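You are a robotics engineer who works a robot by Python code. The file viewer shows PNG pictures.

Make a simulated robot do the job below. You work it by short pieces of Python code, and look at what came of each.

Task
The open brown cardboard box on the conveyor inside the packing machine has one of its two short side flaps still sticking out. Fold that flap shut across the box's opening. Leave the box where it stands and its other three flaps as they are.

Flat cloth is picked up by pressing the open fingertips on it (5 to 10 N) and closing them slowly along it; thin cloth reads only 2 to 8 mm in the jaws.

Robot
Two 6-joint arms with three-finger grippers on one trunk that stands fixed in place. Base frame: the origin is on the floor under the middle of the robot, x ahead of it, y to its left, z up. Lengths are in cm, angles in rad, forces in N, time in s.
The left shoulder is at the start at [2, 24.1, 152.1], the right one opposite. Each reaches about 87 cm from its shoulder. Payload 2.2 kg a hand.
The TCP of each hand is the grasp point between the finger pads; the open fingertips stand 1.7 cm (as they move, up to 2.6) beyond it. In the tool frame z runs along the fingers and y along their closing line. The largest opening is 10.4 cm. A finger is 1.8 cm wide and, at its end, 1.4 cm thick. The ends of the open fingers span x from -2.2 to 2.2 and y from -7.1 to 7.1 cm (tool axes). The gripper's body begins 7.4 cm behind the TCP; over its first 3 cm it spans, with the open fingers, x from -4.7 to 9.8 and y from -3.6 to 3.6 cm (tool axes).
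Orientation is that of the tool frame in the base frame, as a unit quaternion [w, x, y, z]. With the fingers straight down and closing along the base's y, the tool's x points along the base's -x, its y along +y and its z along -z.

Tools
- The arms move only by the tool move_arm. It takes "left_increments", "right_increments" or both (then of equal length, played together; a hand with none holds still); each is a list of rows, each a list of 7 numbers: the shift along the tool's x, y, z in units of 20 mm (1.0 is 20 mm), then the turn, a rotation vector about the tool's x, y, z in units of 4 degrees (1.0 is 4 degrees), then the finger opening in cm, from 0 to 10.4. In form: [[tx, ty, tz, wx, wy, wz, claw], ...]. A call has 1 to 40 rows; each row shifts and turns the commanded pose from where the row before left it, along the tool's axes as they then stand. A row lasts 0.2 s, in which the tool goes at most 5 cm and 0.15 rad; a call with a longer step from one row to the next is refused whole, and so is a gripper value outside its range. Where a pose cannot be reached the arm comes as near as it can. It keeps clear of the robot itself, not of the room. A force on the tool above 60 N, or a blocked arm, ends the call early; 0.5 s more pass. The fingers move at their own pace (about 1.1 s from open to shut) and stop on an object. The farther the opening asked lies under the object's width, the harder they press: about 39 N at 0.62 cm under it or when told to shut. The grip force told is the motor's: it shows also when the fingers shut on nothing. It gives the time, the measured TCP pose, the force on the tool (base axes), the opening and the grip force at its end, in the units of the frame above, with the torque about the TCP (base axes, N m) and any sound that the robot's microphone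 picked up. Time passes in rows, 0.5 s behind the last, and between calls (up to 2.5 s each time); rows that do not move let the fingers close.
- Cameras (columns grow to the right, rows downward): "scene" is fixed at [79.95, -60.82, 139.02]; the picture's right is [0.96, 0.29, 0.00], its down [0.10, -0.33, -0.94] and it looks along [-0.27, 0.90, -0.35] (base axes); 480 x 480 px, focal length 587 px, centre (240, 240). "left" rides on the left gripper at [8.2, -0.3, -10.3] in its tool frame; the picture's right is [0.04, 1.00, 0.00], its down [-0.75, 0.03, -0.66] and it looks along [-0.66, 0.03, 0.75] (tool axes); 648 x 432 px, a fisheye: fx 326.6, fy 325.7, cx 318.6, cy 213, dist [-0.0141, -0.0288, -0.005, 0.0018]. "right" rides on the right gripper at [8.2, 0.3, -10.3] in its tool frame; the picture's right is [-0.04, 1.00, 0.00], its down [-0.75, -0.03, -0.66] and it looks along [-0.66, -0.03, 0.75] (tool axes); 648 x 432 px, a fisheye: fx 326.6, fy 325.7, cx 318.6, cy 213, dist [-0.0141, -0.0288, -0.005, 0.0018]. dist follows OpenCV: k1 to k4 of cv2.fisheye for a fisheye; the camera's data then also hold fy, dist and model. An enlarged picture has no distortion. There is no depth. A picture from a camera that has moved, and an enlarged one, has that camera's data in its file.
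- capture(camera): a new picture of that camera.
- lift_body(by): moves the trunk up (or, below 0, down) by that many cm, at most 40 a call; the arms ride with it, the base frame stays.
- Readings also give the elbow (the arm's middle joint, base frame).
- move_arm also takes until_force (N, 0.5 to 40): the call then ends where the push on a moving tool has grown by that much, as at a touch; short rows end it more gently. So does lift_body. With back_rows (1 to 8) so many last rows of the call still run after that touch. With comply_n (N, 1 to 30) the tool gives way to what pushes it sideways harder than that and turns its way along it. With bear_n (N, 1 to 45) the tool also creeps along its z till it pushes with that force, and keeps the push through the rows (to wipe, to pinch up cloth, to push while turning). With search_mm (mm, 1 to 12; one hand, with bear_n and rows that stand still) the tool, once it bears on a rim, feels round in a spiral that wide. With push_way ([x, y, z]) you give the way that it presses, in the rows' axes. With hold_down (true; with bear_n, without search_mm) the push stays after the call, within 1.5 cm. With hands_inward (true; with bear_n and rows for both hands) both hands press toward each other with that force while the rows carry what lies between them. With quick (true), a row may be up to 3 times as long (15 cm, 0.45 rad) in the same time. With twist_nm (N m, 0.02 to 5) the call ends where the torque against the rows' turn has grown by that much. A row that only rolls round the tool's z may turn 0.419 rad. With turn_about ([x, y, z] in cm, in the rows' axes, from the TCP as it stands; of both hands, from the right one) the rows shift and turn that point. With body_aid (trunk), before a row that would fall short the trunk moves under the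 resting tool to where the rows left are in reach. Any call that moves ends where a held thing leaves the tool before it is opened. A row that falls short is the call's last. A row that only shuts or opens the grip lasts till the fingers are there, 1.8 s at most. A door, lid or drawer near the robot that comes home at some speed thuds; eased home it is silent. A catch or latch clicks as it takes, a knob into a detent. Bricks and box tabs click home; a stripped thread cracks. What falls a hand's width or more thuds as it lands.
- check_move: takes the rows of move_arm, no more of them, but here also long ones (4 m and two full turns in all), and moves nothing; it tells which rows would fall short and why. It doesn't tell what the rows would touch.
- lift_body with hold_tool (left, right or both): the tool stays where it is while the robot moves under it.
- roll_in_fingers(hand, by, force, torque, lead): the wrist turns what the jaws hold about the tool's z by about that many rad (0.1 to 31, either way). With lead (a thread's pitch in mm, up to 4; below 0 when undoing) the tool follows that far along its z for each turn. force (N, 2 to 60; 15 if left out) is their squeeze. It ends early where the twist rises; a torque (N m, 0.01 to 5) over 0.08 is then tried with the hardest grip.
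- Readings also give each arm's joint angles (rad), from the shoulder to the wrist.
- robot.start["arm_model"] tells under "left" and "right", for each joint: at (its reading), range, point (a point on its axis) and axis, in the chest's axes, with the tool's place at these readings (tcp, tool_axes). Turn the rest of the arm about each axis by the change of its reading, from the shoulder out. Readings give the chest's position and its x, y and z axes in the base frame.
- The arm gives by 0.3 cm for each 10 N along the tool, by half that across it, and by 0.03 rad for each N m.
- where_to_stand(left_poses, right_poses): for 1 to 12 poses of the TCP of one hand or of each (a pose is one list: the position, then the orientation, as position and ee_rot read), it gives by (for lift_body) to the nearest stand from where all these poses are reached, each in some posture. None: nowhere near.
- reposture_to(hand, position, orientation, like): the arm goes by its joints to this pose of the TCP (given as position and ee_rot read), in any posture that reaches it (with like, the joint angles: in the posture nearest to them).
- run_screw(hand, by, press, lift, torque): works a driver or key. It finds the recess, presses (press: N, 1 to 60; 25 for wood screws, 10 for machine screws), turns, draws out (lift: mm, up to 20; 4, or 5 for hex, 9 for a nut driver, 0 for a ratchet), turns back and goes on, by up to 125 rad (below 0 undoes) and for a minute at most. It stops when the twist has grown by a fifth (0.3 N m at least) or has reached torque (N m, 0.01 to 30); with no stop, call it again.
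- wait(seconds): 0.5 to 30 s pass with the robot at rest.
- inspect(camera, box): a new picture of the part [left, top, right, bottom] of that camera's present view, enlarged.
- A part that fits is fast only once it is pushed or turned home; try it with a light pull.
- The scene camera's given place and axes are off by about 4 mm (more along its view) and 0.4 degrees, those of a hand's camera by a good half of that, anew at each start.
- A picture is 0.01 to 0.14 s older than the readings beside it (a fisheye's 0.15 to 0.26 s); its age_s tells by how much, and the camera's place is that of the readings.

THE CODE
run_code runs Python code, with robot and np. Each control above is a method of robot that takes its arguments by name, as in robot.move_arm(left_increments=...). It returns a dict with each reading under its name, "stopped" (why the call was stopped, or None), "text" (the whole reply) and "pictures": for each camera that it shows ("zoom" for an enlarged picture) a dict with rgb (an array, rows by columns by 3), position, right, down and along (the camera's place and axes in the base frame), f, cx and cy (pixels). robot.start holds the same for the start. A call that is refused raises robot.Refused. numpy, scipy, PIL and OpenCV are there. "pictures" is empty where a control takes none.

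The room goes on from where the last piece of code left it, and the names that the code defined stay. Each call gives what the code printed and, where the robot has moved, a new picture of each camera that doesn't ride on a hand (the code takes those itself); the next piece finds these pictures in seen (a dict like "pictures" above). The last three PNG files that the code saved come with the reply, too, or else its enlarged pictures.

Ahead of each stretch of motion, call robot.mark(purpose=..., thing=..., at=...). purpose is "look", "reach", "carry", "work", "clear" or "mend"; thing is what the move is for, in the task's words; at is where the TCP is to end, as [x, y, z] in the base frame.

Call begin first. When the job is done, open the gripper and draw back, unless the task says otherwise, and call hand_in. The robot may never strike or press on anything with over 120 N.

Request:
begin()

```text
The code runs in /workdir/runs/start0.
clock: 0.0
left_position: [36.67, 41.11, 120.84]
left_ee_rot: [0.002, 0.001, 1.0, -0.001]
left_ft_force: [-0.1, 0.0, 0.2]
left_ft_torque: [0.03, 0.0, -0.03]
left_width: 10.4
left_grasp_force: 0.0
left_joint angles: [0.15, 0.852, 0.0, 2.042, 0.967, -2.011, 0.386]
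left_elbow: [8.59, 49.74, 129.76]
right_position: [51.56, -24.15, 111.63]
right_ee_rot: [0.0, 0.0, 1.0, 0.0]
right_ft_force: [0.9, -0.3, -0.4]
right_ft_torque: [0.0, 0.04, 0.0]
right_width: 10.39
right_grasp_force: 0.1
right_joint angles: [0.501, 0.0, 0.0, 1.471, 0.0, -1.97, 0.0]
right_elbow: [20.95, -24.12, 123.3]
trunk travel left (down, up): [-71.2, 2.9]
chest position: [0.12, 0.06, 152.04]
chest axes: [[1.0, 0.0, -0.0005], [0.0, 1.0, -0.0001], [0.0005, 0.0001, 1.0]]
at 0 s; pictures: scene
```

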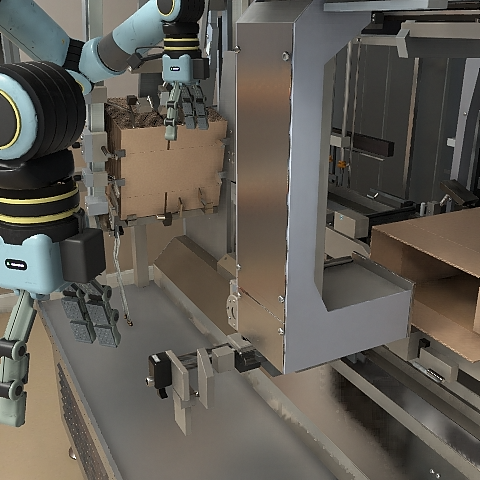

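```python
from PIL import Image
import json
print(robot.start.keys())
print(robot.start['arm_model'])
P={}
for c in ['scene','left','right']:
    r=robot.capture(camera=c)
    p=r['pictures'][c]; P[c]=p
    print(c,{k:v for k,v in p.items() if k!='rgb'})
    im=Image.fromarray(p['rgb']); im=im.resize((im.width*2,im.height*2),Image.LANCZOS); im.save(c+'0.png')
```

```text
dict_keys(['stopped', 'text', 'clock', 'left_position', 'left_ee_rot', 'left_ft_force', 'left_ft_torque', 'left_width', 'left_grasp_force', 'left_joint angles', 'left_elbow', 'right_position', 'right_ee_rot', 'right_ft_force', 'right_ft_torque', 'right_width', 'right_grasp_force', 'right_joint angles', 'right_elbow', 'trunk travel left (down, up)', 'chest position', 'chest axes', 'pictures', 'arm_model'])
{'left': {'at': [0.15027, 0.8512, 0.0, 2.04169, 0.96726, -2.0101, 0.38642], 'range': [[-1.15192, 2.96706], [-0.40143, 2.56563], [0.0, 0.0], [0.03491, 2.51327], [-2.86234, 2.86234], [-2.00713, 2.00713], [-3.00197, 3.00197]], 'point': [[1.95, 17.0, 0.03], [1.95, 24.1, 0.03], [2.97, 31.84, -6.68], [8.35, 49.91, -21.88], [18.46, 48.49, -19.08], [36.47, 41.14, -9.84], [36.5, 41.13, -15.34]], 'axis': [[0.0, -1.0, -0.0001], [0.9887, 0.0, 0.15], [0.0, 0.0, 0.0], [0.1128, -0.659, -0.7436], [-0.8362, 0.3413, -0.4293], [-0.3778, -0.9259, -0.0001], [-0.0041, 0.0016, 1.0]], 'slides': [False, False, False, False, False, False, False], 'tcp': [36.56, 41.11, -31.05], 'tool_axes': [[-1.0, 0.0009, -0.0041], [0.0009, 1.0, -0.0016], [0.0041, -0.0016, -1.0]]}, 'right': {'at': [0.50004, 0.0, 0.0, 1.47096, 0.0, -1.97083, 0.0], 'range': [[-1.15192, 2.96706], [-0.40143, 2.56563], [0.0, 0.0], [0.03491, 2.51327], [-2.86234, 2.86234], [-2.00713, 2.00713], [-3.00197, 3.00197]], 'point': [[1.95, -17.04, 0.02], [1.95, -24.14, 0.02],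 [6.89, -24.14, -9.01], [21.08, -24.14, -28.63], [31.6, -24.14, -27.48], [51.44, -24.14, -19.08], [51.44, -24.14, -24.58]], 'axis': [[0.0, -1.0, -0.0001], [-0.8774, 0.0001, -0.4798], [0.0, 0.0, 0.0], [0.0, -1.0, -0.0001], [0.9208, -0.0001, 0.39], [0.0, -1.0, -0.0001], [0.0006, 0.0001, -1.0]], 'slides': [False, False, False, False, False, False, False], 'tcp': [51.45, -24.13, -40.3], 'tool_axes': [[-1.0, 0.0, -0.0006], [0.0, 1.0, 0.0001], [0.0006, 0.0001, -1.0]]}}
scene {'position': array([ 79.95, -60.82, 139.02]), 'right': array([0.9563, 0.2923, 0.    ]), 'down': array([ 0.1009, -0.3301, -0.9385]), 'along': array([-0.2743,  0.8976, -0.3451]), 'f': 587.1, 'cx': 240.0, 'cy': 240.0, 'age_s': 0.095}
left {'position': array([ 28.24,  40.82, 131.21]), 'right': array([-0.0409,  0.9991, -0.0024]), 'down': array([0.7522, 0.0325, 0.6581]), 'along': array([ 0.6576,  0.0252, -0.753 ]), 'f': 326.6, 'cx': 318.6, 'cy': 213.0, 'fy': 325.7, 'dist': array([-0.0141, -0.0288, -0.005 ,  0.0018]), 'model': 'fisheye', 'age_s': 0.19}
right {'position': array([ 43.27, -23.79, 122.08]), 'right': array([ 3.990e-02,  9.992e-01, -6.000e-04]), 'down': array([ 0.7545, -0.0297,  0.6557]), 'along': array([ 0.6552, -0.0265, -0.7551]), 'f': 326.6, 'cx': 318.6, 'cy': 213.0, 'fy': 325.7, 'dist': array([-0.0141, -0.0288, -0.005 ,  0.0018]), 'model': 'fisheye', 'age_s': 0.252}
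at 0 s; pictures: scene0.png, left0.png, right0.png
```

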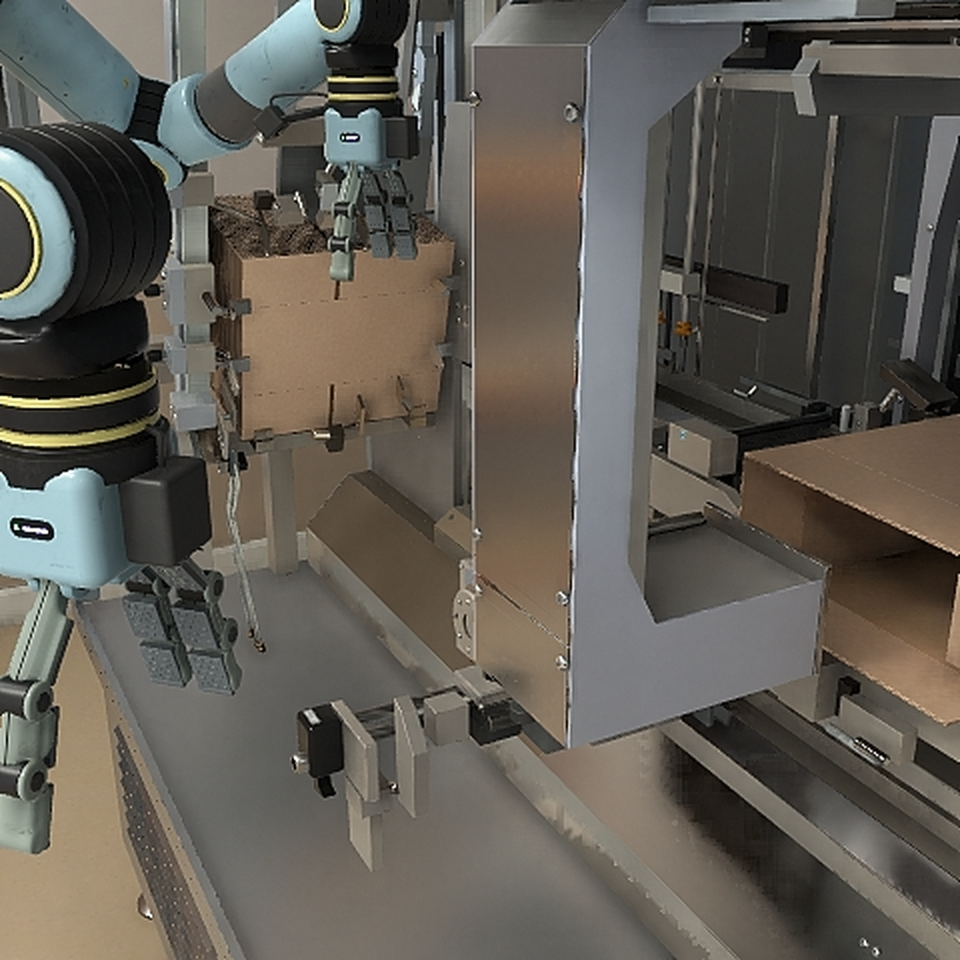

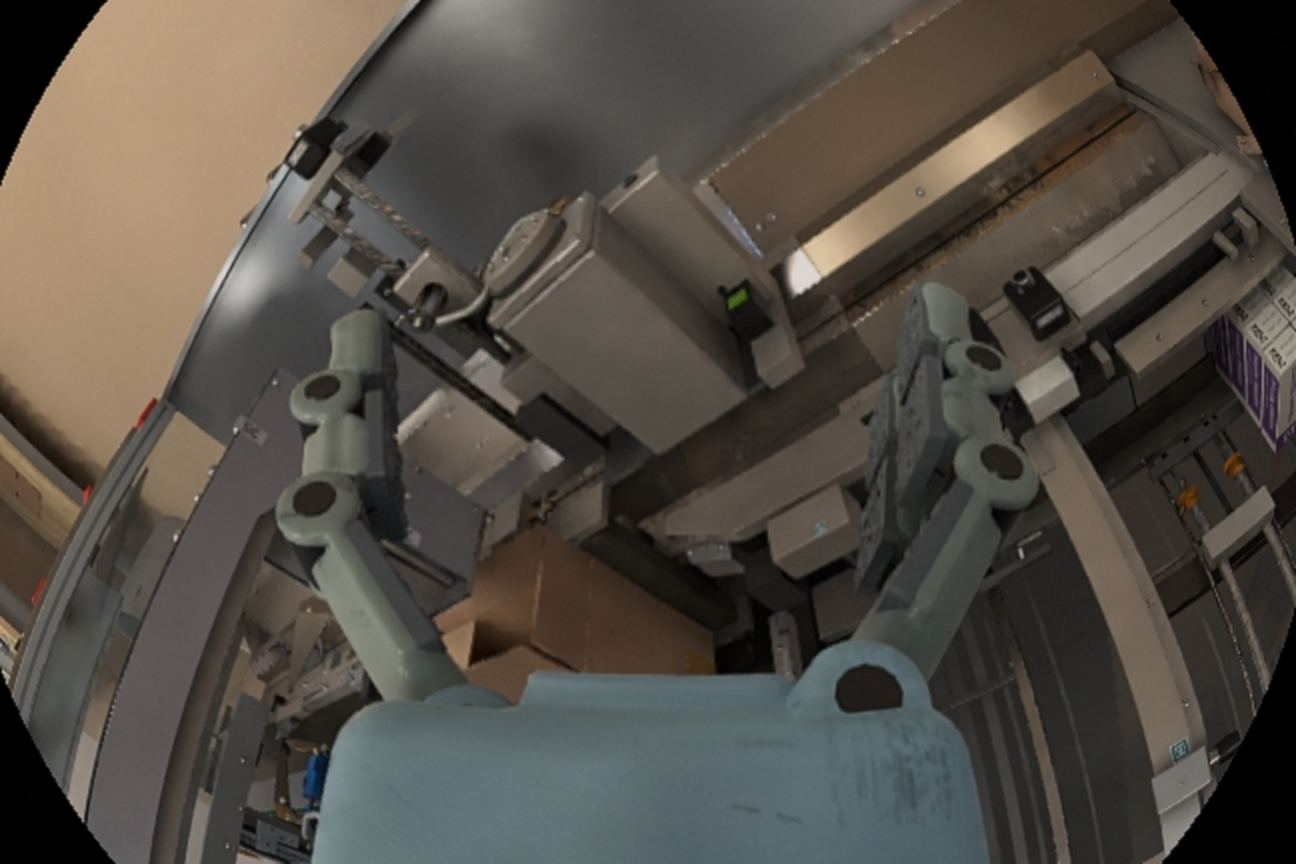

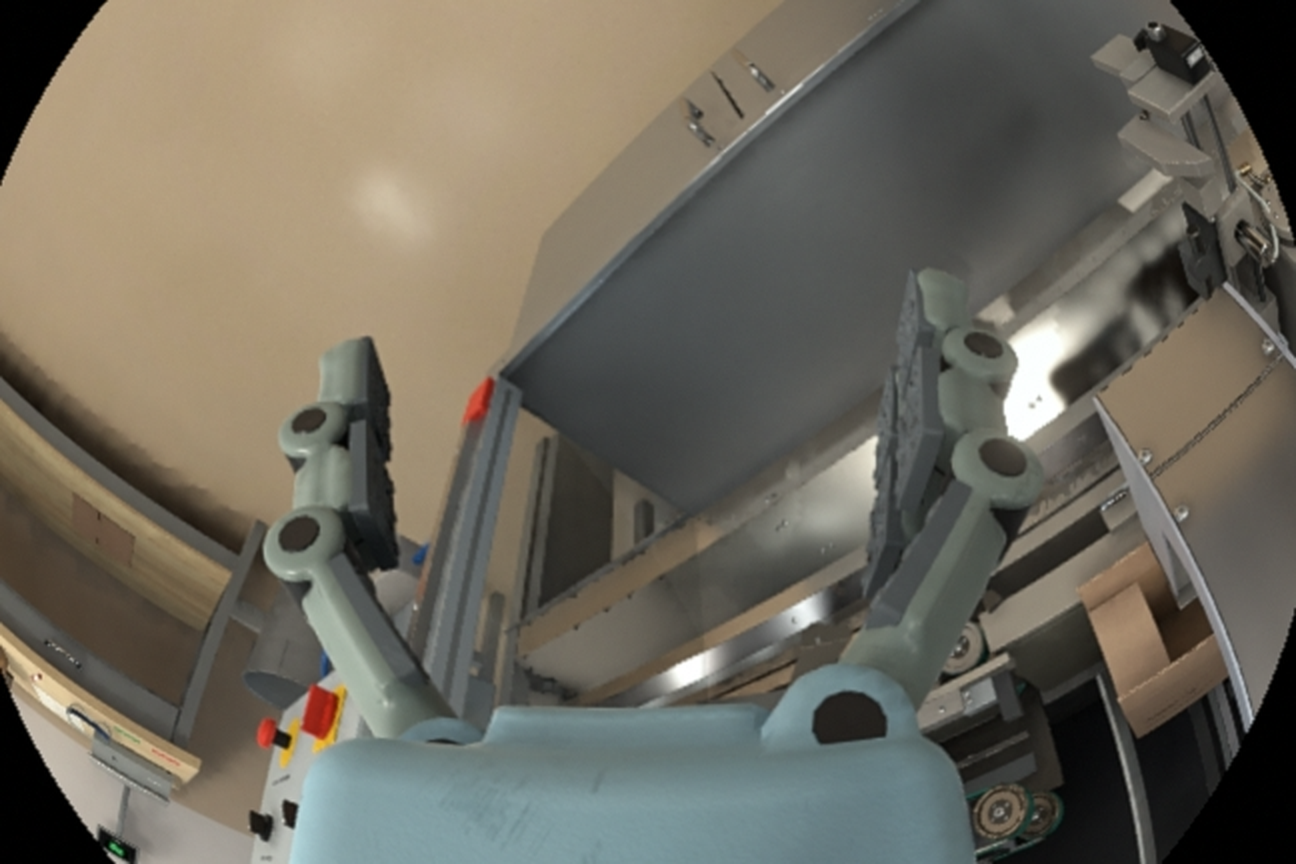

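```python
Z={}
for n,c,b in [('s','scene',[340,180,480,390]),('l','left',[200,240,380,360]),('r','right',[510,250,648,390])]:
    r=robot.inspect(camera=c,box=b)
    p=r['pictures']['zoom']; Z[n]=p
    print(n,p['rgb'].shape,{k:v for k,v in p.items() if k!='rgb'})
    Image.fromarray(p['rgb']).save('z'+n+'.png')
```

```text
s (480, 480, 3) {'position': array([ 79.95, -60.82, 139.02]), 'right': array([0.9563, 0.2923, 0.    ]), 'down': array([ 0.1009, -0.3301, -0.9385]), 'along': array([-0.2743,  0.8976, -0.3451]), 'f': 1341.8, 'cx': -68.6, 'cy': 137.1, 'age_s': 0.095}
l (648, 648, 3) {'position': array([ 28.24,  40.82, 131.21]), 'right': array([-0.0409,  0.9991, -0.0024]), 'down': array([0.7522, 0.0325, 0.6581]), 'along': array([ 0.6576,  0.0252, -0.753 ]), 'f': 1044.2, 'cx': 432.8, 'cy': 11.5, 'age_s': 0.19}
r (648, 648, 3) {'position': array([ 43.27, -23.79, 122.08]), 'right': array([ 3.990e-02,  9.992e-01, -6.000e-04]), 'down': array([ 0.7545, -0.0297,  0.6557]), 'along': array([ 0.6552, -0.0265, -0.7551]), 'f': 321.8, 'cx': -42.3, 'cy': -42.3, 'age_s': 0.252}
at 0 s; pictures: zs.png, zl.png, zr.png
```

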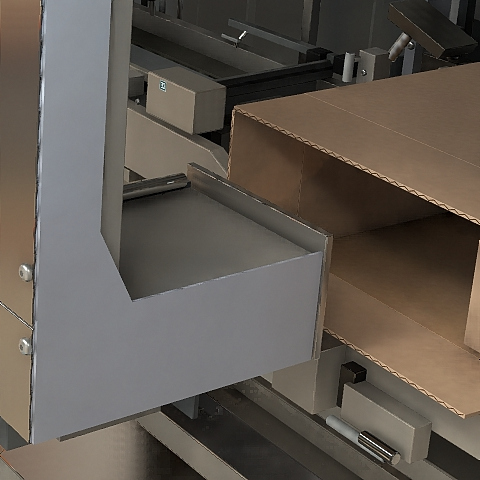

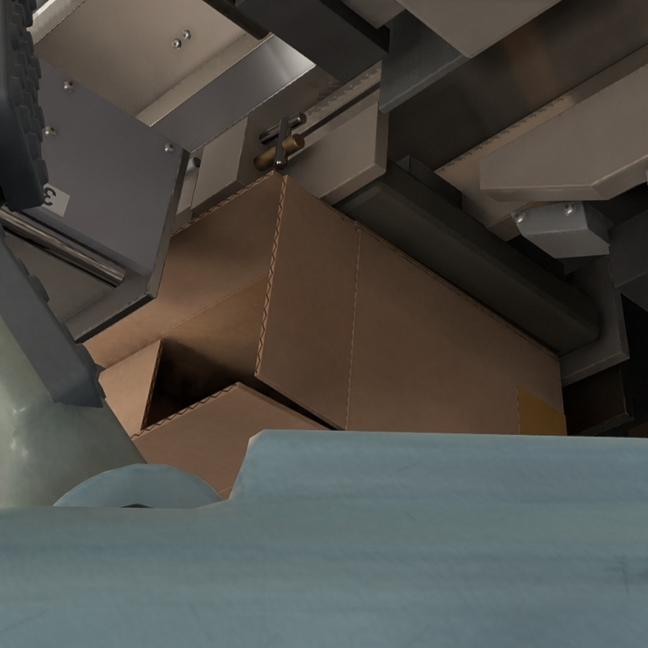

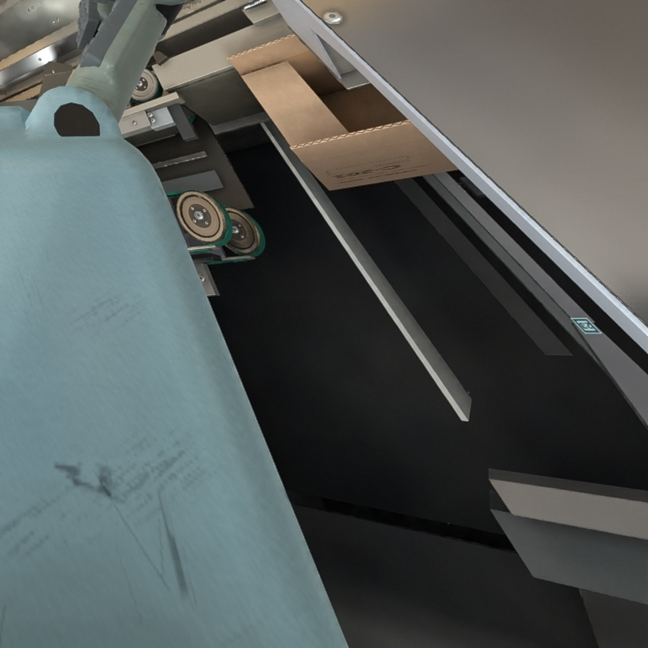

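```python
import cv2
from scipy.spatial.transform import Rotation as Rot
np.set_printoptions(precision=2,suppress=True,linewidth=150)
def ray(p,u,v):
    x=(u-p['cx'])/p['f']; y=(v-p['cy'])/p.get('fy',p['f'])
    if p.get('model')=='fisheye':
        td=np.hypot(x,y); k=p['dist']; t=td
        for _ in range(30):
            g=t*(1+k[0]*t**2+k[1]*t**4+k[2]*t**6+k[3]*t**8)-td
            t-=g/(1+3*k[0]*t**2+5*k[1]*t**4+7*k[2]*t**6+9*k[3]*t**8)
        d=np.array([x/td*np.sin(t),y/td*np.sin(t),np.cos(t)])
    else: d=np.array([x,y,1.])
    d=d[0]*p['right']+d[1]*p['down']+d[2]*p['along']
    return np.array(p['position']),d/np.linalg.norm(d)
def proj(p,X):
    d=np.array(X,float)-p['position']; x,y,z=d@p['right'],d@p['down'],d@p['along']
    if p.get('model')=='fisheye':
        r=np.hypot(x,y); t=np.arctan2(r,z); k=p['dist']; td=t*(1+k[0]*t**2+k[1]*t**4+k[2]*t**6+k[3]*t**8)
        return np.array([p['cx']+p['f']*td*x/r,p['cy']+p['fy']*td*y/r])
    return np.array([p['cx']+p['f']*x/z,p['cy']+p.get('fy',p['f'])*y/z])
def tri(*obs):
    A=np.zeros((3,3));b=np.zeros(3);rs=[ray(*o) for o in obs]
    for o,d in rs:
        M=np.eye(3)-np.outer(d,d);A+=M;b+=M@o
    X=np.linalg.solve(A,b)
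    return X,np.array([np.linalg.norm(np.cross(X-o,d)) for o,d in rs])
def atz(p,u,v,z):
    o,d=ray(p,u,v); return o+d*(z-o[2])/d[2]
s,l,r_=Z['s'],Z['l'],Z['r']
print('topflap L outer',tri((s,234,107),(l,240,382)))
print('short top outer',tri((s,233,112),(l,257,374)))
print('bot flap R outer',tri((s,464,416),(r_,229,58)))
print('R short free bottom',tri((s,465,345),(l,162,340),(r_,288,61)))
print('plate top near',tri((s,331,236),(l,72,342)))
print('plate top far',tri((s,190,163),(l,155,297)))
for n,c,b in [('s2','scene',[360,195,480,315]),('s3','scene',[370,260,480,370]),('r2','right',[530,262,620,375])]:
    r=robot.inspect(camera=c,box=b)
    p=r['pictures']['zoom']; Z[n]=p
    print(n,p['rgb'].shape,p['f'],p['cx'],p['cy'])
    im=Image.fromarray(p['rgb']); im.resize((im.width*2,im.height*2),Image.LANCZOS).save('z'+n+'.png')
```

```text
topflap L outer (array([ 73.63,  33.91, 106.73]), array([0.73, 0.73]))
short top outer (array([ 73.6 ,  34.6 , 106.21]), array([0.63, 0.63]))
bot flap R outer (array([90.4 , 17.42, 94.11]), array([0.16, 0.16]))
R short free bottom (array([90.48, 25.8 , 94.48]), array([0.57, 0.72, 0.25]))
plate top near (array([ 80.76,  23.65, 101.34]), array([1.38, 1.38]))
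plate top far (array([ 71.17,  29.74, 103.78]), array([0.61, 0.61]))
s2 (480, 480, 3) 2348.2 -480.0 180.0
s3 (480, 480, 3) 2561.7 -567.3 -87.3
r2 (648, 648, 3) 329.9 -59.7 -59.7
at 0 s; pictures: zs2.png, zs3.png, zr2.png
```

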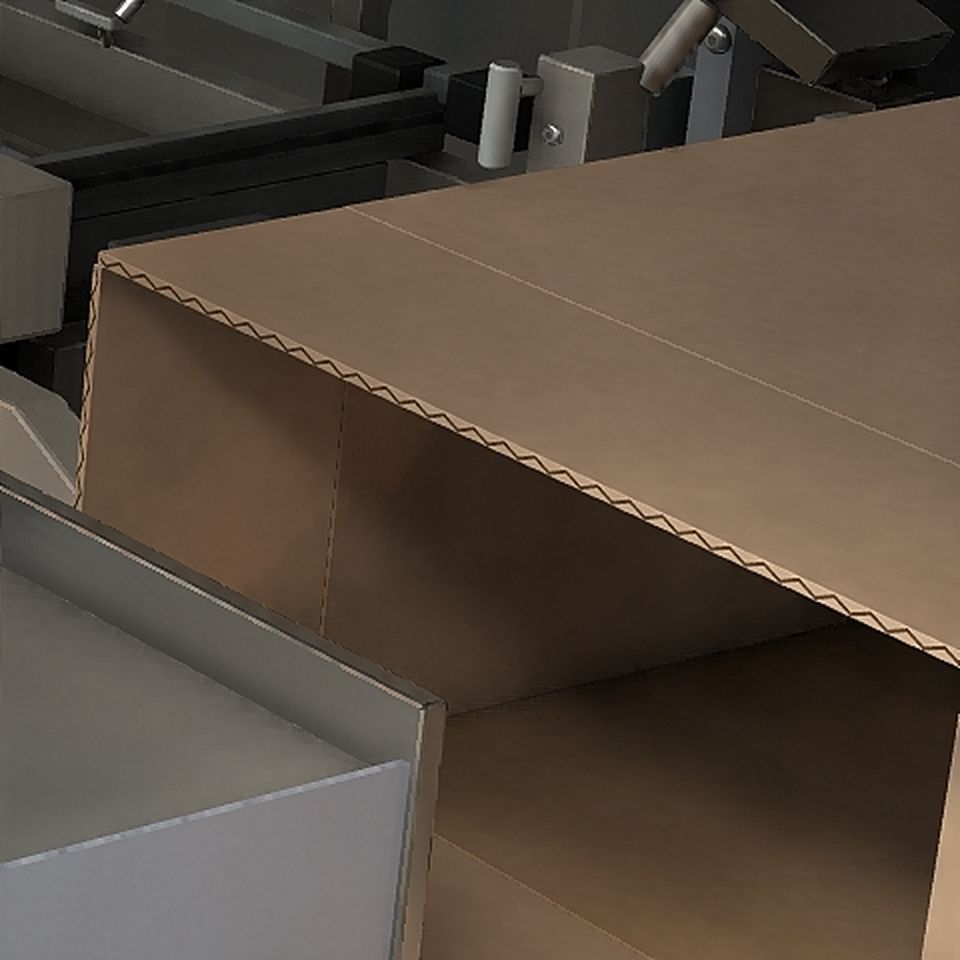

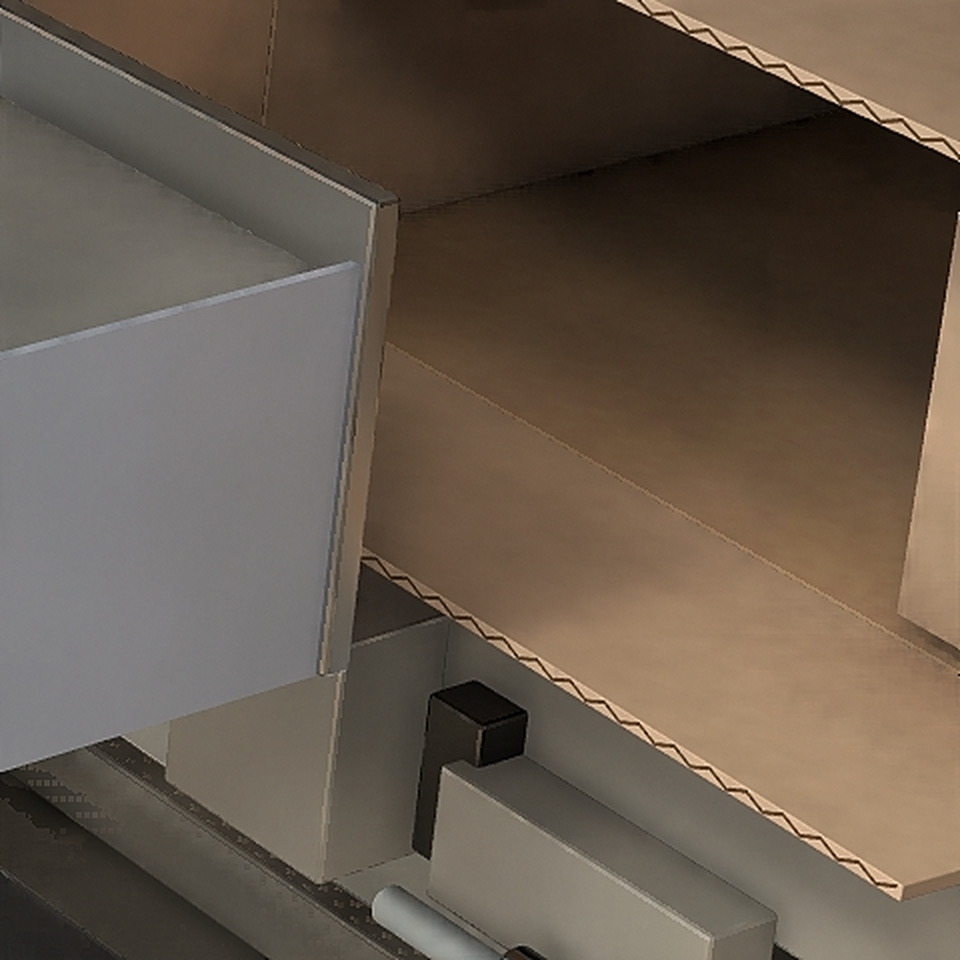

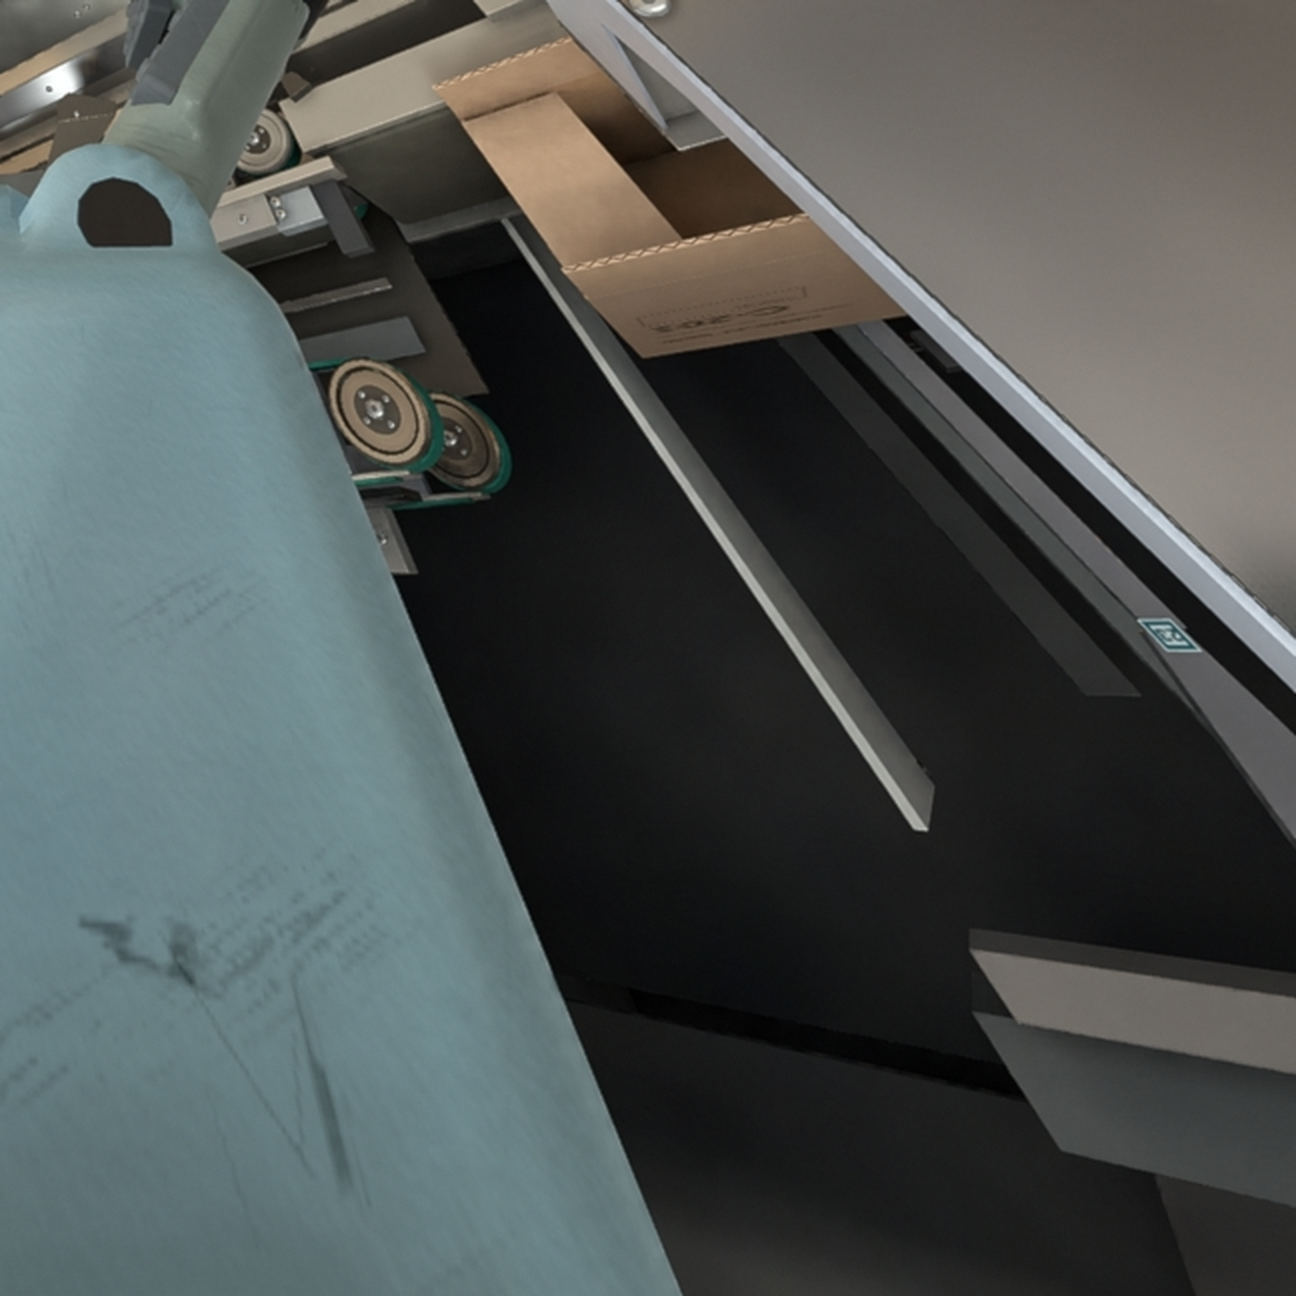

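```python
def virt(ps,look,f=700,W=1100,H=900,pos=None):
    a=np.array(look,float);a/=np.linalg.norm(a)
    rt=np.cross(a,[0,0,1.]);rt/=np.linalg.norm(rt);dn=np.cross(a,rt)
    u,v=np.meshgrid(np.arange(W),np.arange(H))
    D=((u-W/2)/f)[...,None]*rt+((v-H/2)/f)[...,None]*dn+a
    out=np.zeros((H,W,3),np.uint8)
    for p in ps:
        x,y,z=D@p['right'],D@p['down'],D@p['along']
        if p.get('model')=='fisheye':
            r=np.hypot(x,y); t=np.arctan2(r,z); k=p['dist']; td=t*(1+k[0]*t**2+k[1]*t**4+k[2]*t**6+k[3]*t**8)
            U=p['cx']+p['f']*td*x/r;V=p['cy']+p['fy']*td*y/r; ok=t<1.4
        else:
            U=p['cx']+p['f']*x/z;V=p['cy']+p['f']*y/z; ok=z>0
        h,w=p['rgb'].shape[:2]
        ok&=(U>=1)&(U<w-1)&(V>=1)&(V<h-1)
        im=cv2.remap(np.ascontiguousarray(p['rgb']),(U-.5).astype('f4'),(V-.5).astype('f4'),cv2.INTER_CUBIC)
        out[ok]=im[ok]
    return dict(rgb=out,position=np.array(ps[0]['position']),right=rt,down=dn,along=a,f=f,cx=W/2,cy=H/2)
def zoom(c,b): return robot.inspect(camera=c,box=[int(x) for x in b])['pictures']['zoom']
def save(p,n,g=0.75):
    Image.fromarray((255*(p['rgb']/255.)**g).astype(np.uint8)).save(n)
Ls=[zoom('left',[x,y,x+130,y+130]) for x in (20,130,240,350,460) for y in (70,185,300)]
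VL=virt([P['left']]+Ls,[1,-0.35,-0.6],f=620,W=1300,H=1000); save(VL,'vl.png')
Rs=[zoom('right',[x,y,x+90,y+90]) for x in (480,555) for y in (20,100,180,260,340)]
VR=virt([P['right']]+Rs,[0.7,0.75,-0.25],f=750,W=1200,H=1000); save(VR,'vr.png')
Ss=[zoom('scene',[x,y,x+170,y+170]) for x in (0,155,310) for y in (0,155,310)]
VS=virt([P['scene']]+Ss,P['scene']['along'],f=587.1*2.7,W=1296,H=1296); save(VS,'vs.png')
```

```text
at 0 s; pictures: vl.png, vr.png, vs.png
```

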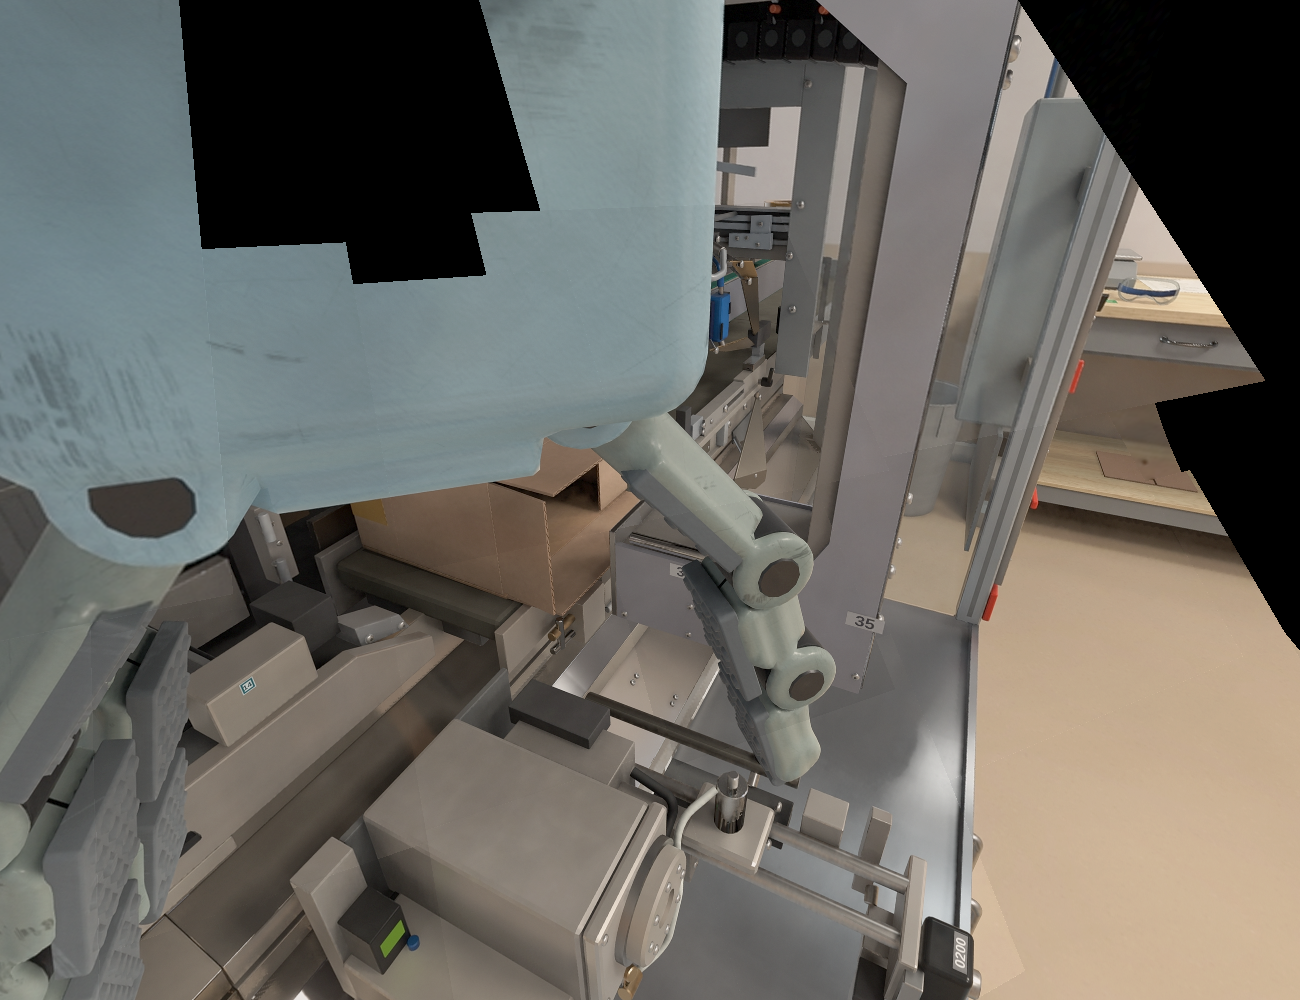

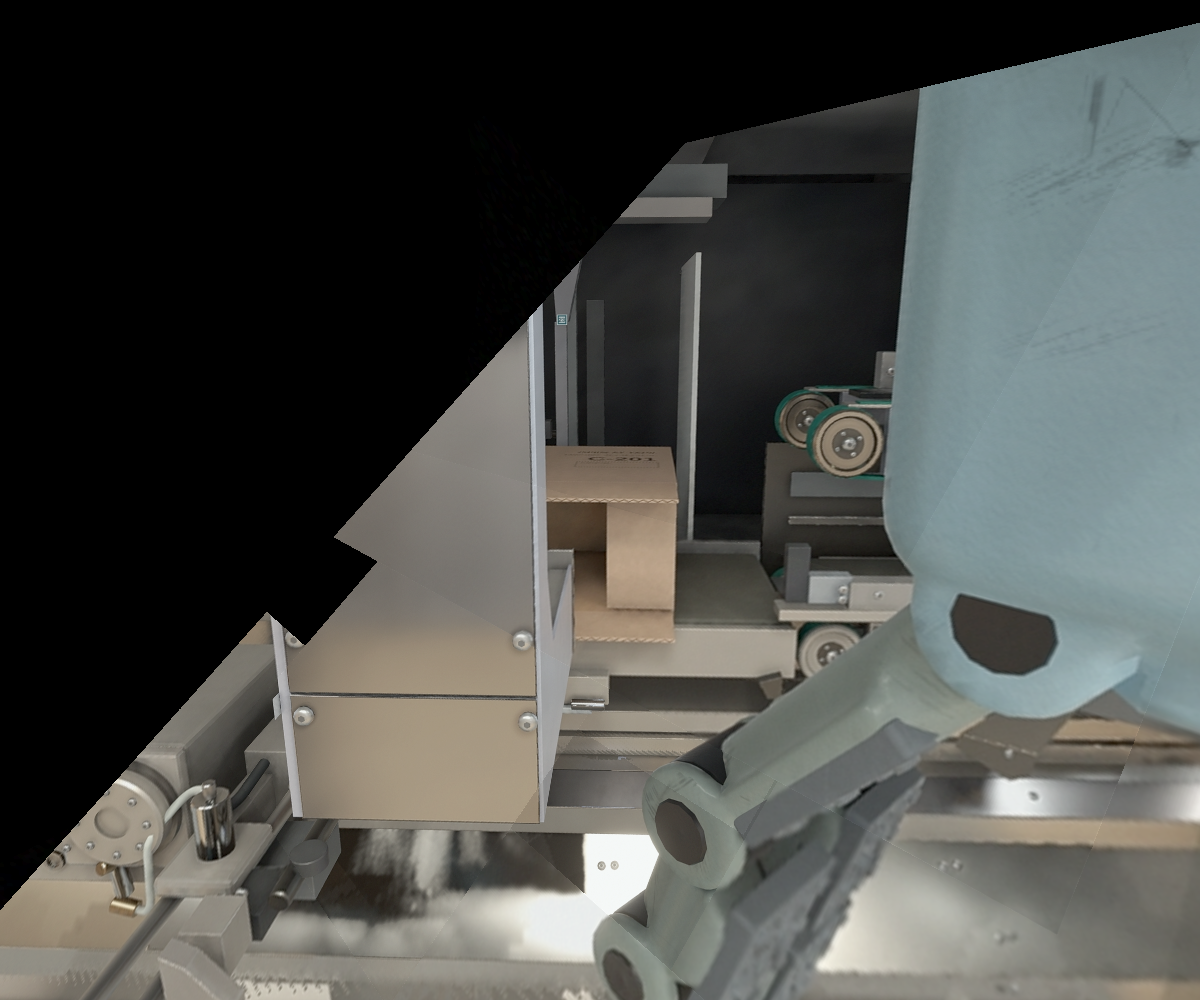

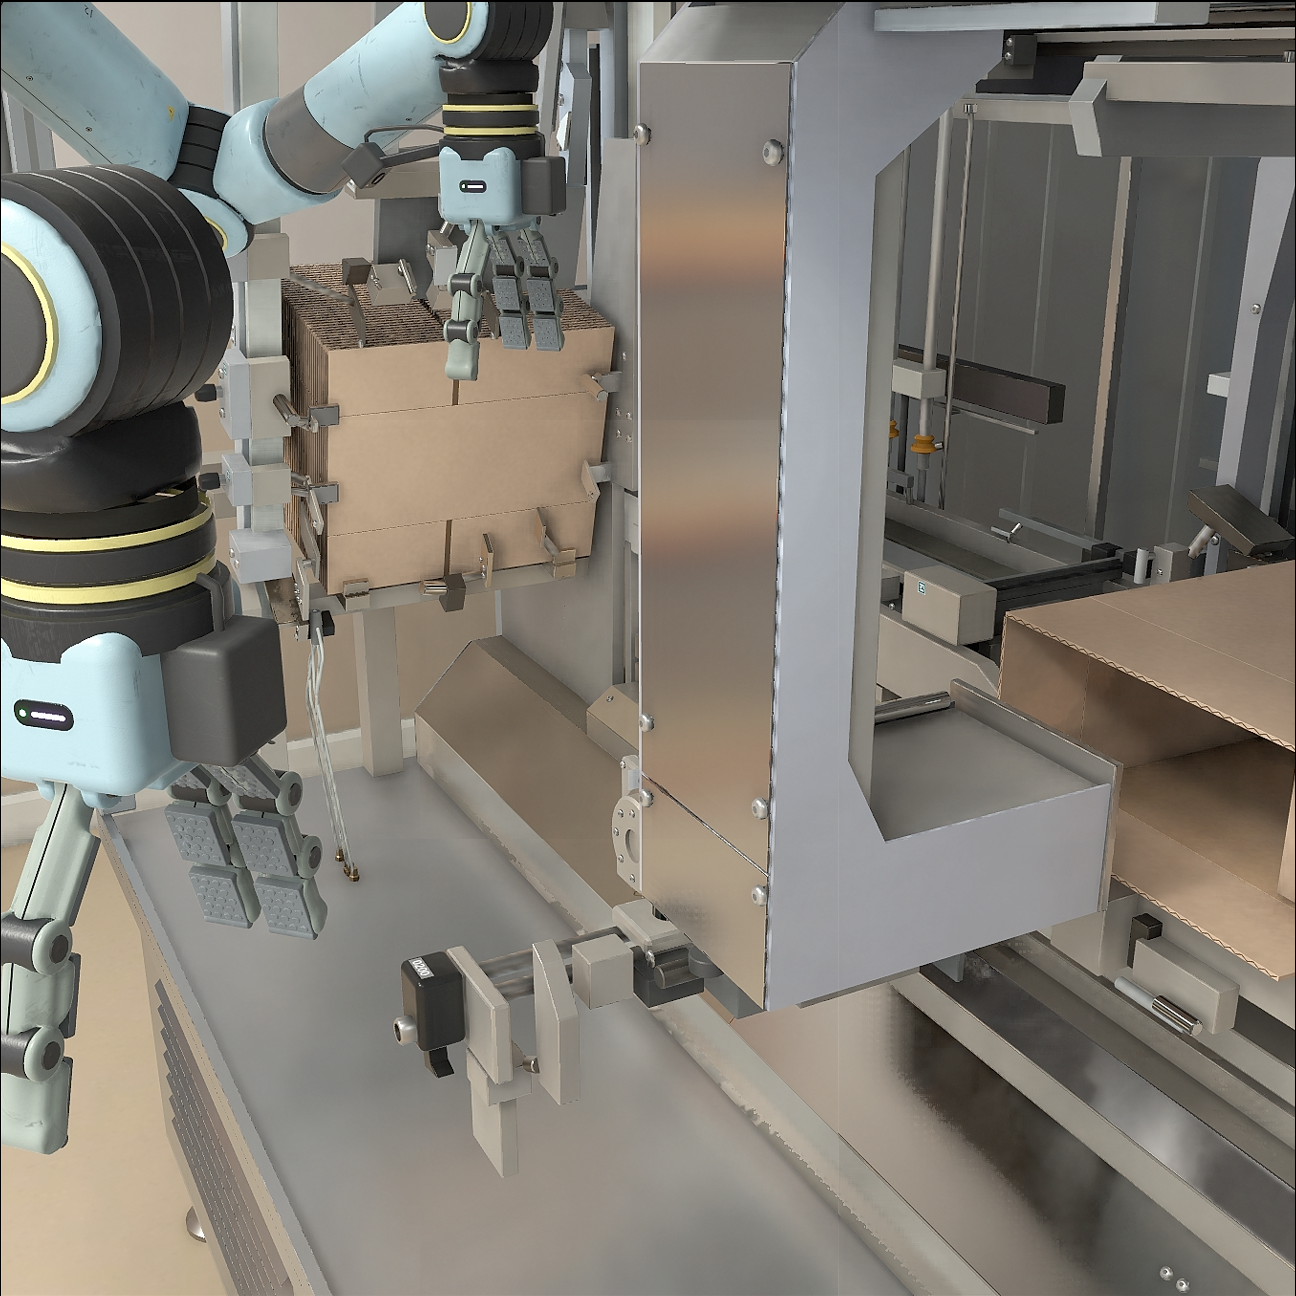

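```python
from scipy.optimize import least_squares
names=dict(hx=79,hy=40,yaw=45,W=24,zb=94,zt=106.7,L=7,Ls=7,D=22,sf=0,uR=17,wR=0,
  pu0=2,pu1=14,pw=-11,pzt=103,pzb=94,cw=-32,cu0=2,cu1=14,czb=94,czt=140,yaw2=45,iw=-26,iz0=106,iz1=134)
def frame(q,key='yaw'):
    a=np.radians(q[key]); return np.array([q['hx'],q['hy'],0]),np.array([np.sin(a),-np.cos(a),0]),np.array([np.cos(a),np.sin(a),0])
def pts(q):
    O,U,Wd=frame(q); B=lambda u,w,z:O+u*U+w*Wd+[0,0,z]
    O2,U2,W2=frame(q,'yaw2'); C=lambda u,w,z:O2+u*U2+w*W2+[0,0,z]
    g=type('g',(),q)
    return dict(tLo=B(0.1,-g.L,g.zt),tLh=B(0.,0,g.zt),tRo=B(g.W,-g.L,g.zt),bRo=B(g.W,-g.L,g.zb),Rfb=B(g.uR,g.wR,g.zb+.5),Rhb=B(g.W,0,g.zb+.4),
      rearTR=B(g.W,g.D,g.zt),rearBL=B(0,g.D,g.zb),sOb=B(g.sf,-g.Ls,g.zb+.4),sOt=B(g.sf,-g.Ls,g.zt-.5),sHb=B(0,0,g.zb+.4),
      plTR=C(g.pu1,g.pw,g.pzt),plTL=C(g.pu0,g.pw,g.pzt),plBR=C(g.pu1,g.pw,g.pzb),
      cBR=C(g.cu1,g.cw,g.czb),cBL=C(g.cu0,g.cw,g.czb),cTR=C(g.cu1,g.cw,g.czt),cTL=C(g.cu0,g.cw,g.czt),
      iR0=C(g.cu1,g.iw,g.iz0),iR1=C(g.cu1,g.iw,g.iz1),iL0=C(g.cu0,g.iw,g.iz0),iL1=C(g.cu0,g.iw,g.iz1))
cams={'S':VS,'R':VR,'L':VL}
obs=[('S','tLo',1006,612),('S','tLh',1089,598),('S','bRo',1280,980),('S','Rfb',1280,893),('S','plTR',1123,765),('S','plTL',958,679),('S','plBR',1108,910),('S','cBR',770,1011),('S','cTR',797,63),('S','cTL',638,63),('S','iR0',849,760),('S','iR1',876,175),('S','sOt',1003,617),
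('R','cBR',546,822),('R','cBL',294,817),('R','plTR',574,550),('R','tRo',678,499),('R','bRo',674,642),('R','Rfb',607,607),('R','Rhb',674,610),('R','rearTR',671,447),
('L','sOb',554,614),('L','sOt',544,502),('L','sHb',503,594),('L','tLo',555,495),('L','Rfb',599,510),('L','plTL',611,530),('L','cBL',860,693),('L','iL0',829,543),('L','iL1',906,82),('L','rearBL',362,548)]
def adj(p,d):
    R=Rot.from_rotvec(np.radians(d[3:])).as_matrix(); p=dict(p)
    p['position']=p['position']+d[:3]
    for k in('right','down','along'):p[k]=R@p[k]
    return p
K=list(names);n=len(K)
def res(x):
    q=dict(zip(K,x));pt=pts(q);r=[]
    cs={c:adj(cams[c],x[n+6*i:n+6*i+6]) for i,c in enumerate(cams)}
    for c,k,u,v in obs: r+=list((proj(cs[c],pt[k])-[u,v])/(2 if c=='S' else 1.3))
    for i,c in enumerate(cams):
        s_=0.4 if c=='S' else 0.25
        r+=list(x[n+6*i:n+6*i+6]/s_)
    r.append((q['yaw']-q['yaw2'])/2)
    return np.array(r)
sol=least_squares(res,np.r_[list(names.values()),np.zeros(18)])
q=dict(zip(K,sol.x)); sd=np.sqrt(np.diag(np.linalg.inv(sol.jac.T@sol.jac)))
for i,k in enumerate(K):print(k,round(q[k],2),'+-',round(sd[i],2))
print(sol.x[n:].reshape(3,6))
for o,e in zip(obs,sol.fun[:2*len(obs)].reshape(-1,2)):print(o[:2],e,end='; ')
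```

```text
hx 77.65 +- 0.32
hy 38.31 +- 0.31
yaw 43.82 +- 0.28
W 24.0 +- 0.16
zb 94.26 +- 0.3
zt 107.06 +- 0.26
L 6.73 +- 0.14
Ls 6.2 +- 0.14
D 19.19 +- 0.27
sf -0.52 +- 0.12
uR 17.7 +- 0.14
wR -0.04 +- 0.16
pu0 1.45 +- 0.16
pu1 15.39 +- 0.19
pw -11.19 +- 0.16
pzt 103.96 +- 0.26
pzb 95.24 +- 0.31
cw -32.73 +- 0.22
cu0 1.3 +- 0.25
cu1 15.24 +- 0.29
czb 95.18 +- 0.26
czt 138.8 +- 0.22
yaw2 44.96 +- 0.41
iw -28.68 +- 0.22
iz0 107.79 +- 0.23
iz1 134.41 +- 0.21
[[-0.27 -0.24 -0.32 -0.01  0.08  0.49]
 [ 0.02  0.07 -0.07  0.02  0.16  0.15]
 [ 0.08  0.03  0.19 -0.07 -0.29 -0.11]]
('S', 'tLo') [-0.5   0.34]; ('S', 'tLh') [ 0.11 -0.58]; ('S', 'bRo') [-0.43  0.75]; ('S', 'Rfb') [-0.02 -0.84]; ('S', 'plTR') [ 0.08 -0.2 ]; ('S', 'plTL') [0.28 0.36]; ('S', 'plBR') [-0.52 -0.06]; ('S', 'cBR') [-0.15  0.24]; ('S', 'cTR') [ 0.18 -0.15]; ('S', 'cTL') [-0.64  0.18]; ('S', 'iR0') [0.22 0.26]; ('S', 'iR1') [0.3  0.12]; ('S', 'sOt') [ 0.92 -0.41]; ('R', 'cBR') [-0.44  0.23]; ('R', 'cBL') [ 0.05 -0.34]; ('R', 'plTR') [ 0.39 -0.51]; ('R', 'tRo') [0.68 0.96]; ('R', 'bRo') [1.19 0.35]; ('R', 'Rfb') [ 0.22 -0.06]; ('R', 'Rhb') [-0.9  -0.76]; ('R', 'rearTR') [-1.5   0.29]; ('L', 'sOb') [0.64 1.36]; ('L', 'sOt') [-0.14 -0.16]; ('L', 'sHb') [ 0.71 -0.32]; ('L', 'tLo') [-1.52 -0.35]; ('L', 'Rfb') [ 0.35 -0.18]; ('L', 'plTL') [-0.06  0.48]; ('L', 'cBL') [-0.47 -0.22]; ('L', 'iL0') [ 0.11 -0.24]; ('L', 'iL1') [ 0.23 -0.03]; ('L', 'rearBL') [ 0.26 -0.75];
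at 0 s; pictures: none, as the robot has not moved
```

```python
CA={c:adj(cams[c],sol.x[n+6*i:n+6*i+6]) for i,c in enumerate(cams)}
DS={c:sol.x[n+6*i:n+6*i+6].copy() for i,c in enumerate(cams)}
q0=dict(q); q0['yaw']=44.2
O,U,Wd=frame(q0); Zv=np.array([0,0,1.])
toB=lambda X:np.stack([(np.array(X)-O)@U,(np.array(X)-O)@Wd,np.array(X)@Zv],-1)
frB=lambda u,w,z:O+u*U+w*Wd+z*Zv
S_,R_,L_=CA['S'],CA['R'],CA['L']
for nme,ob in dict(cyl=[(L_,733,775),(R_,209,784)],gear=[(L_,666,807),(R_,186,745)],blk=[(L_,848,800),(S_,634,948),(R_,247,897)],rodend=[(L_,632,541),(S_,948,700)]).items():
    X,e=tri(*ob);print(nme,X,toB(X),e)
for z in (97,):
    for px in [(462,721),(365,820),(580,937),(647,802),(532,681),(610,708),(590,735),(510,704),(335,838),(291,880),(272,623),(303,638),(205,705)]:
        print(px,toB(atz(L_,*px,z)))
for px in [(497,628),(339,563),(500,630)]: print(px,toB(atz(L_,*px,94)))
AM=robot.start['arm_model']['left']
def fk(j,chest):
    R=np.eye(3);t=np.zeros(3);ps=[]
    for i in range(7):
        p=np.array(AM['point'][i]);a=np.array(AM['axis'][i]);ps.append(R@p+t+chest)
        if np.linalg.norm(a)>0:
            Ri=Rot.from_rotvec(a/np.linalg.norm(a)*(j[i]-AM['at'][i])).as_matrix()
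            t=t+R@(p-Ri@p);R=R@Ri
    return R@np.array(AM['tcp'])+t+chest,R@np.array(AM['tool_axes']).T,np.array(ps)
rng=np.array(AM['range']);idx=[0,1,3,4,5,6]
def ik(p,R,chest,j0):
    def f(x):
        j=np.zeros(7);j[idx]=x;a,b,_=fk(j,chest)
        return np.r_[a-p,20*Rot.from_matrix(b@R.T).as_rotvec()]
    s=least_squares(f,np.clip(np.array(j0)[idx],rng[idx,0]+1e-4,rng[idx,1]-1e-4),bounds=(rng[idx,0],rng[idx,1]))
    j=np.zeros(7);j[idx]=s.x;return j,np.linalg.norm(s.fun)
def ori(yaw,pitch,roll):
    # roll 0: camera (tool x) on top; roll -90: camera on the left
    y,p=np.radians([yaw,pitch]);z=np.array([np.cos(y)*np.cos(p),np.sin(y)*np.cos(p),-np.sin(p)])
    x=Zv-z*z[2];x/=np.linalg.norm(x)
    return np.c_[x,np.cross(z,x),z]@Rot.from_euler('z',roll,degrees=True).as_matrix()
ch0=np.array(robot.start['chest position']);j0=robot.start['left_joint angles']
print(fk(j0,ch0)[0],ori(0,0,-90))
for dz in (-20,-25,-30):
  for roll in (0,-90):
    for (u,w,yaw) in [(-3,-5,-5),(4,1,-5)]:
        R=ori(yaw,18,roll);p=frB(u,w,100)-2.6*R[:,2]
        j,e=ik(p,R,ch0+[0,0,dz],[0.8,.3,0,1,.9,-.8,(-2 if roll==0 else -.5)]);print(dz,roll,u,w,j,round(e,2),fk(j,ch0+[0,0,dz])[2][[3,5]].ravel())
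```

```text
cyl [53.95 25.49 92.29] [ -7.33 -25.92  92.29] [0.04 0.04]
gear [53.68 30.94 92.38] [-11.43 -22.32  92.38] [0.41 0.41]
blk [52.94 17.27 88.94] [ -2.15 -32.38  88.94] [1.5  1.09 0.44]
rodend [ 70.27  27.8  103.06] [  2.39 -12.62 103.06] [0.17 0.17]
(462, 721) [-15.08  -8.51  97.  ]
(365, 820) [-23.33  -8.36  97.  ]
(580, 937) [-23.02 -23.09  97.  ]
(647, 802) [-14.88 -22.78  97.  ]
(532, 681) [ -9.85 -10.65  97.  ]
(610, 708) [ -9.51 -17.14  97.  ]
(590, 735) [-12.15 -17.09  97.  ]
(510, 704) [-12.37 -10.55  97.  ]
(335, 838) [-24.89  -7.7   97.  ]
(291, 880) [-27.6   -7.55  97.  ]
(272, 623) [-14.16  12.8   97.  ]
(303, 638) [-14.26   8.84  97.  ]
(205, 705) [-22.13   8.93  97.  ]
(497, 628) [-3.66 -1.99 94.  ]
(339, 563) [-2.87 19.31 94.  ]
(500, 630) [-3.76 -2.4  94.  ]
[ 36.65  41.2  121.  ] [[ 0.  0.  1.]
 [ 1. -0.  0.]
 [ 0.  1.  0.]]
-20 0 -3 -5 [ 0.38  0.26  0.    1.43  0.15 -0.54 -3.  ] 3.97 [ 17.24  33.01 102.42  48.65  34.98 107.11]
-20 0 4 1 [ 0.73  0.15  0.    0.86 -0.03 -0.31 -3.  ] 4.66 [ 26.86  29.24 108.69  58.42  32.64 106.45]
-20 -90 -3 -5 [ 0.42  0.34  0.    1.35  0.62 -0.54 -1.88] 0.0 [ 17.97  35.6  103.72  49.41  38.94 107.35]
-20 -90 4 1 [ 0.77  0.24  0.    0.79  0.83 -0.41 -2.26] 0.0 [ 27.43  32.3  110.22  58.59  38.1  107.35]
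-25 0 -3 -5 [ 0.41  0.3   0.    1.53  0.22 -0.68 -3.  ] 3.71 [ 17.96  34.43  98.27  48.47  35.68 107.23]
-25 0 4 1 [ 0.72  0.16  0.    1.03  0.01 -0.47 -3.  ] 4.79 [ 26.73  29.71 103.65  58.27  32.77 106.58]
-25 -90 -3 -5 [ 0.45  0.37  0.    1.45  0.56 -0.67 -1.77] 0.0 [ 18.66  36.53  99.52  49.41  38.94 107.35]
-25 -90 4 1 [ 0.77  0.26  0.    0.95  0.64 -0.53 -2.05] 0.0 [ 27.28  32.83 105.24  58.59  38.1  107.35]
-30 0 -3 -5 [ 0.46  0.35  0.    1.61  0.29 -0.8  -3.  ] 3.4 [ 19.18  35.79  94.52  48.34  36.37 107.25]
-30 0 4 1 [ 0.75  0.18  0.    1.14  0.05 -0.61 -3.  ] 4.86 [ 27.27  30.22  99.37  58.11  33.03 106.68]
-30 -90 -3 -5 [ 0.5   0.39  0.    1.54  0.53 -0.79 -1.7 ] 0.0 [ 19.85  37.35  95.67  49.41  38.94 107.35]
-30 -90 4 1 [ 0.79  0.27  0.    1.06  0.55 -0.65 -1.93] 0.0 [ 27.78  33.27 101.02  58.59  38.1  107.35]
at 0 s; pictures: none, as the robot has not moved
```

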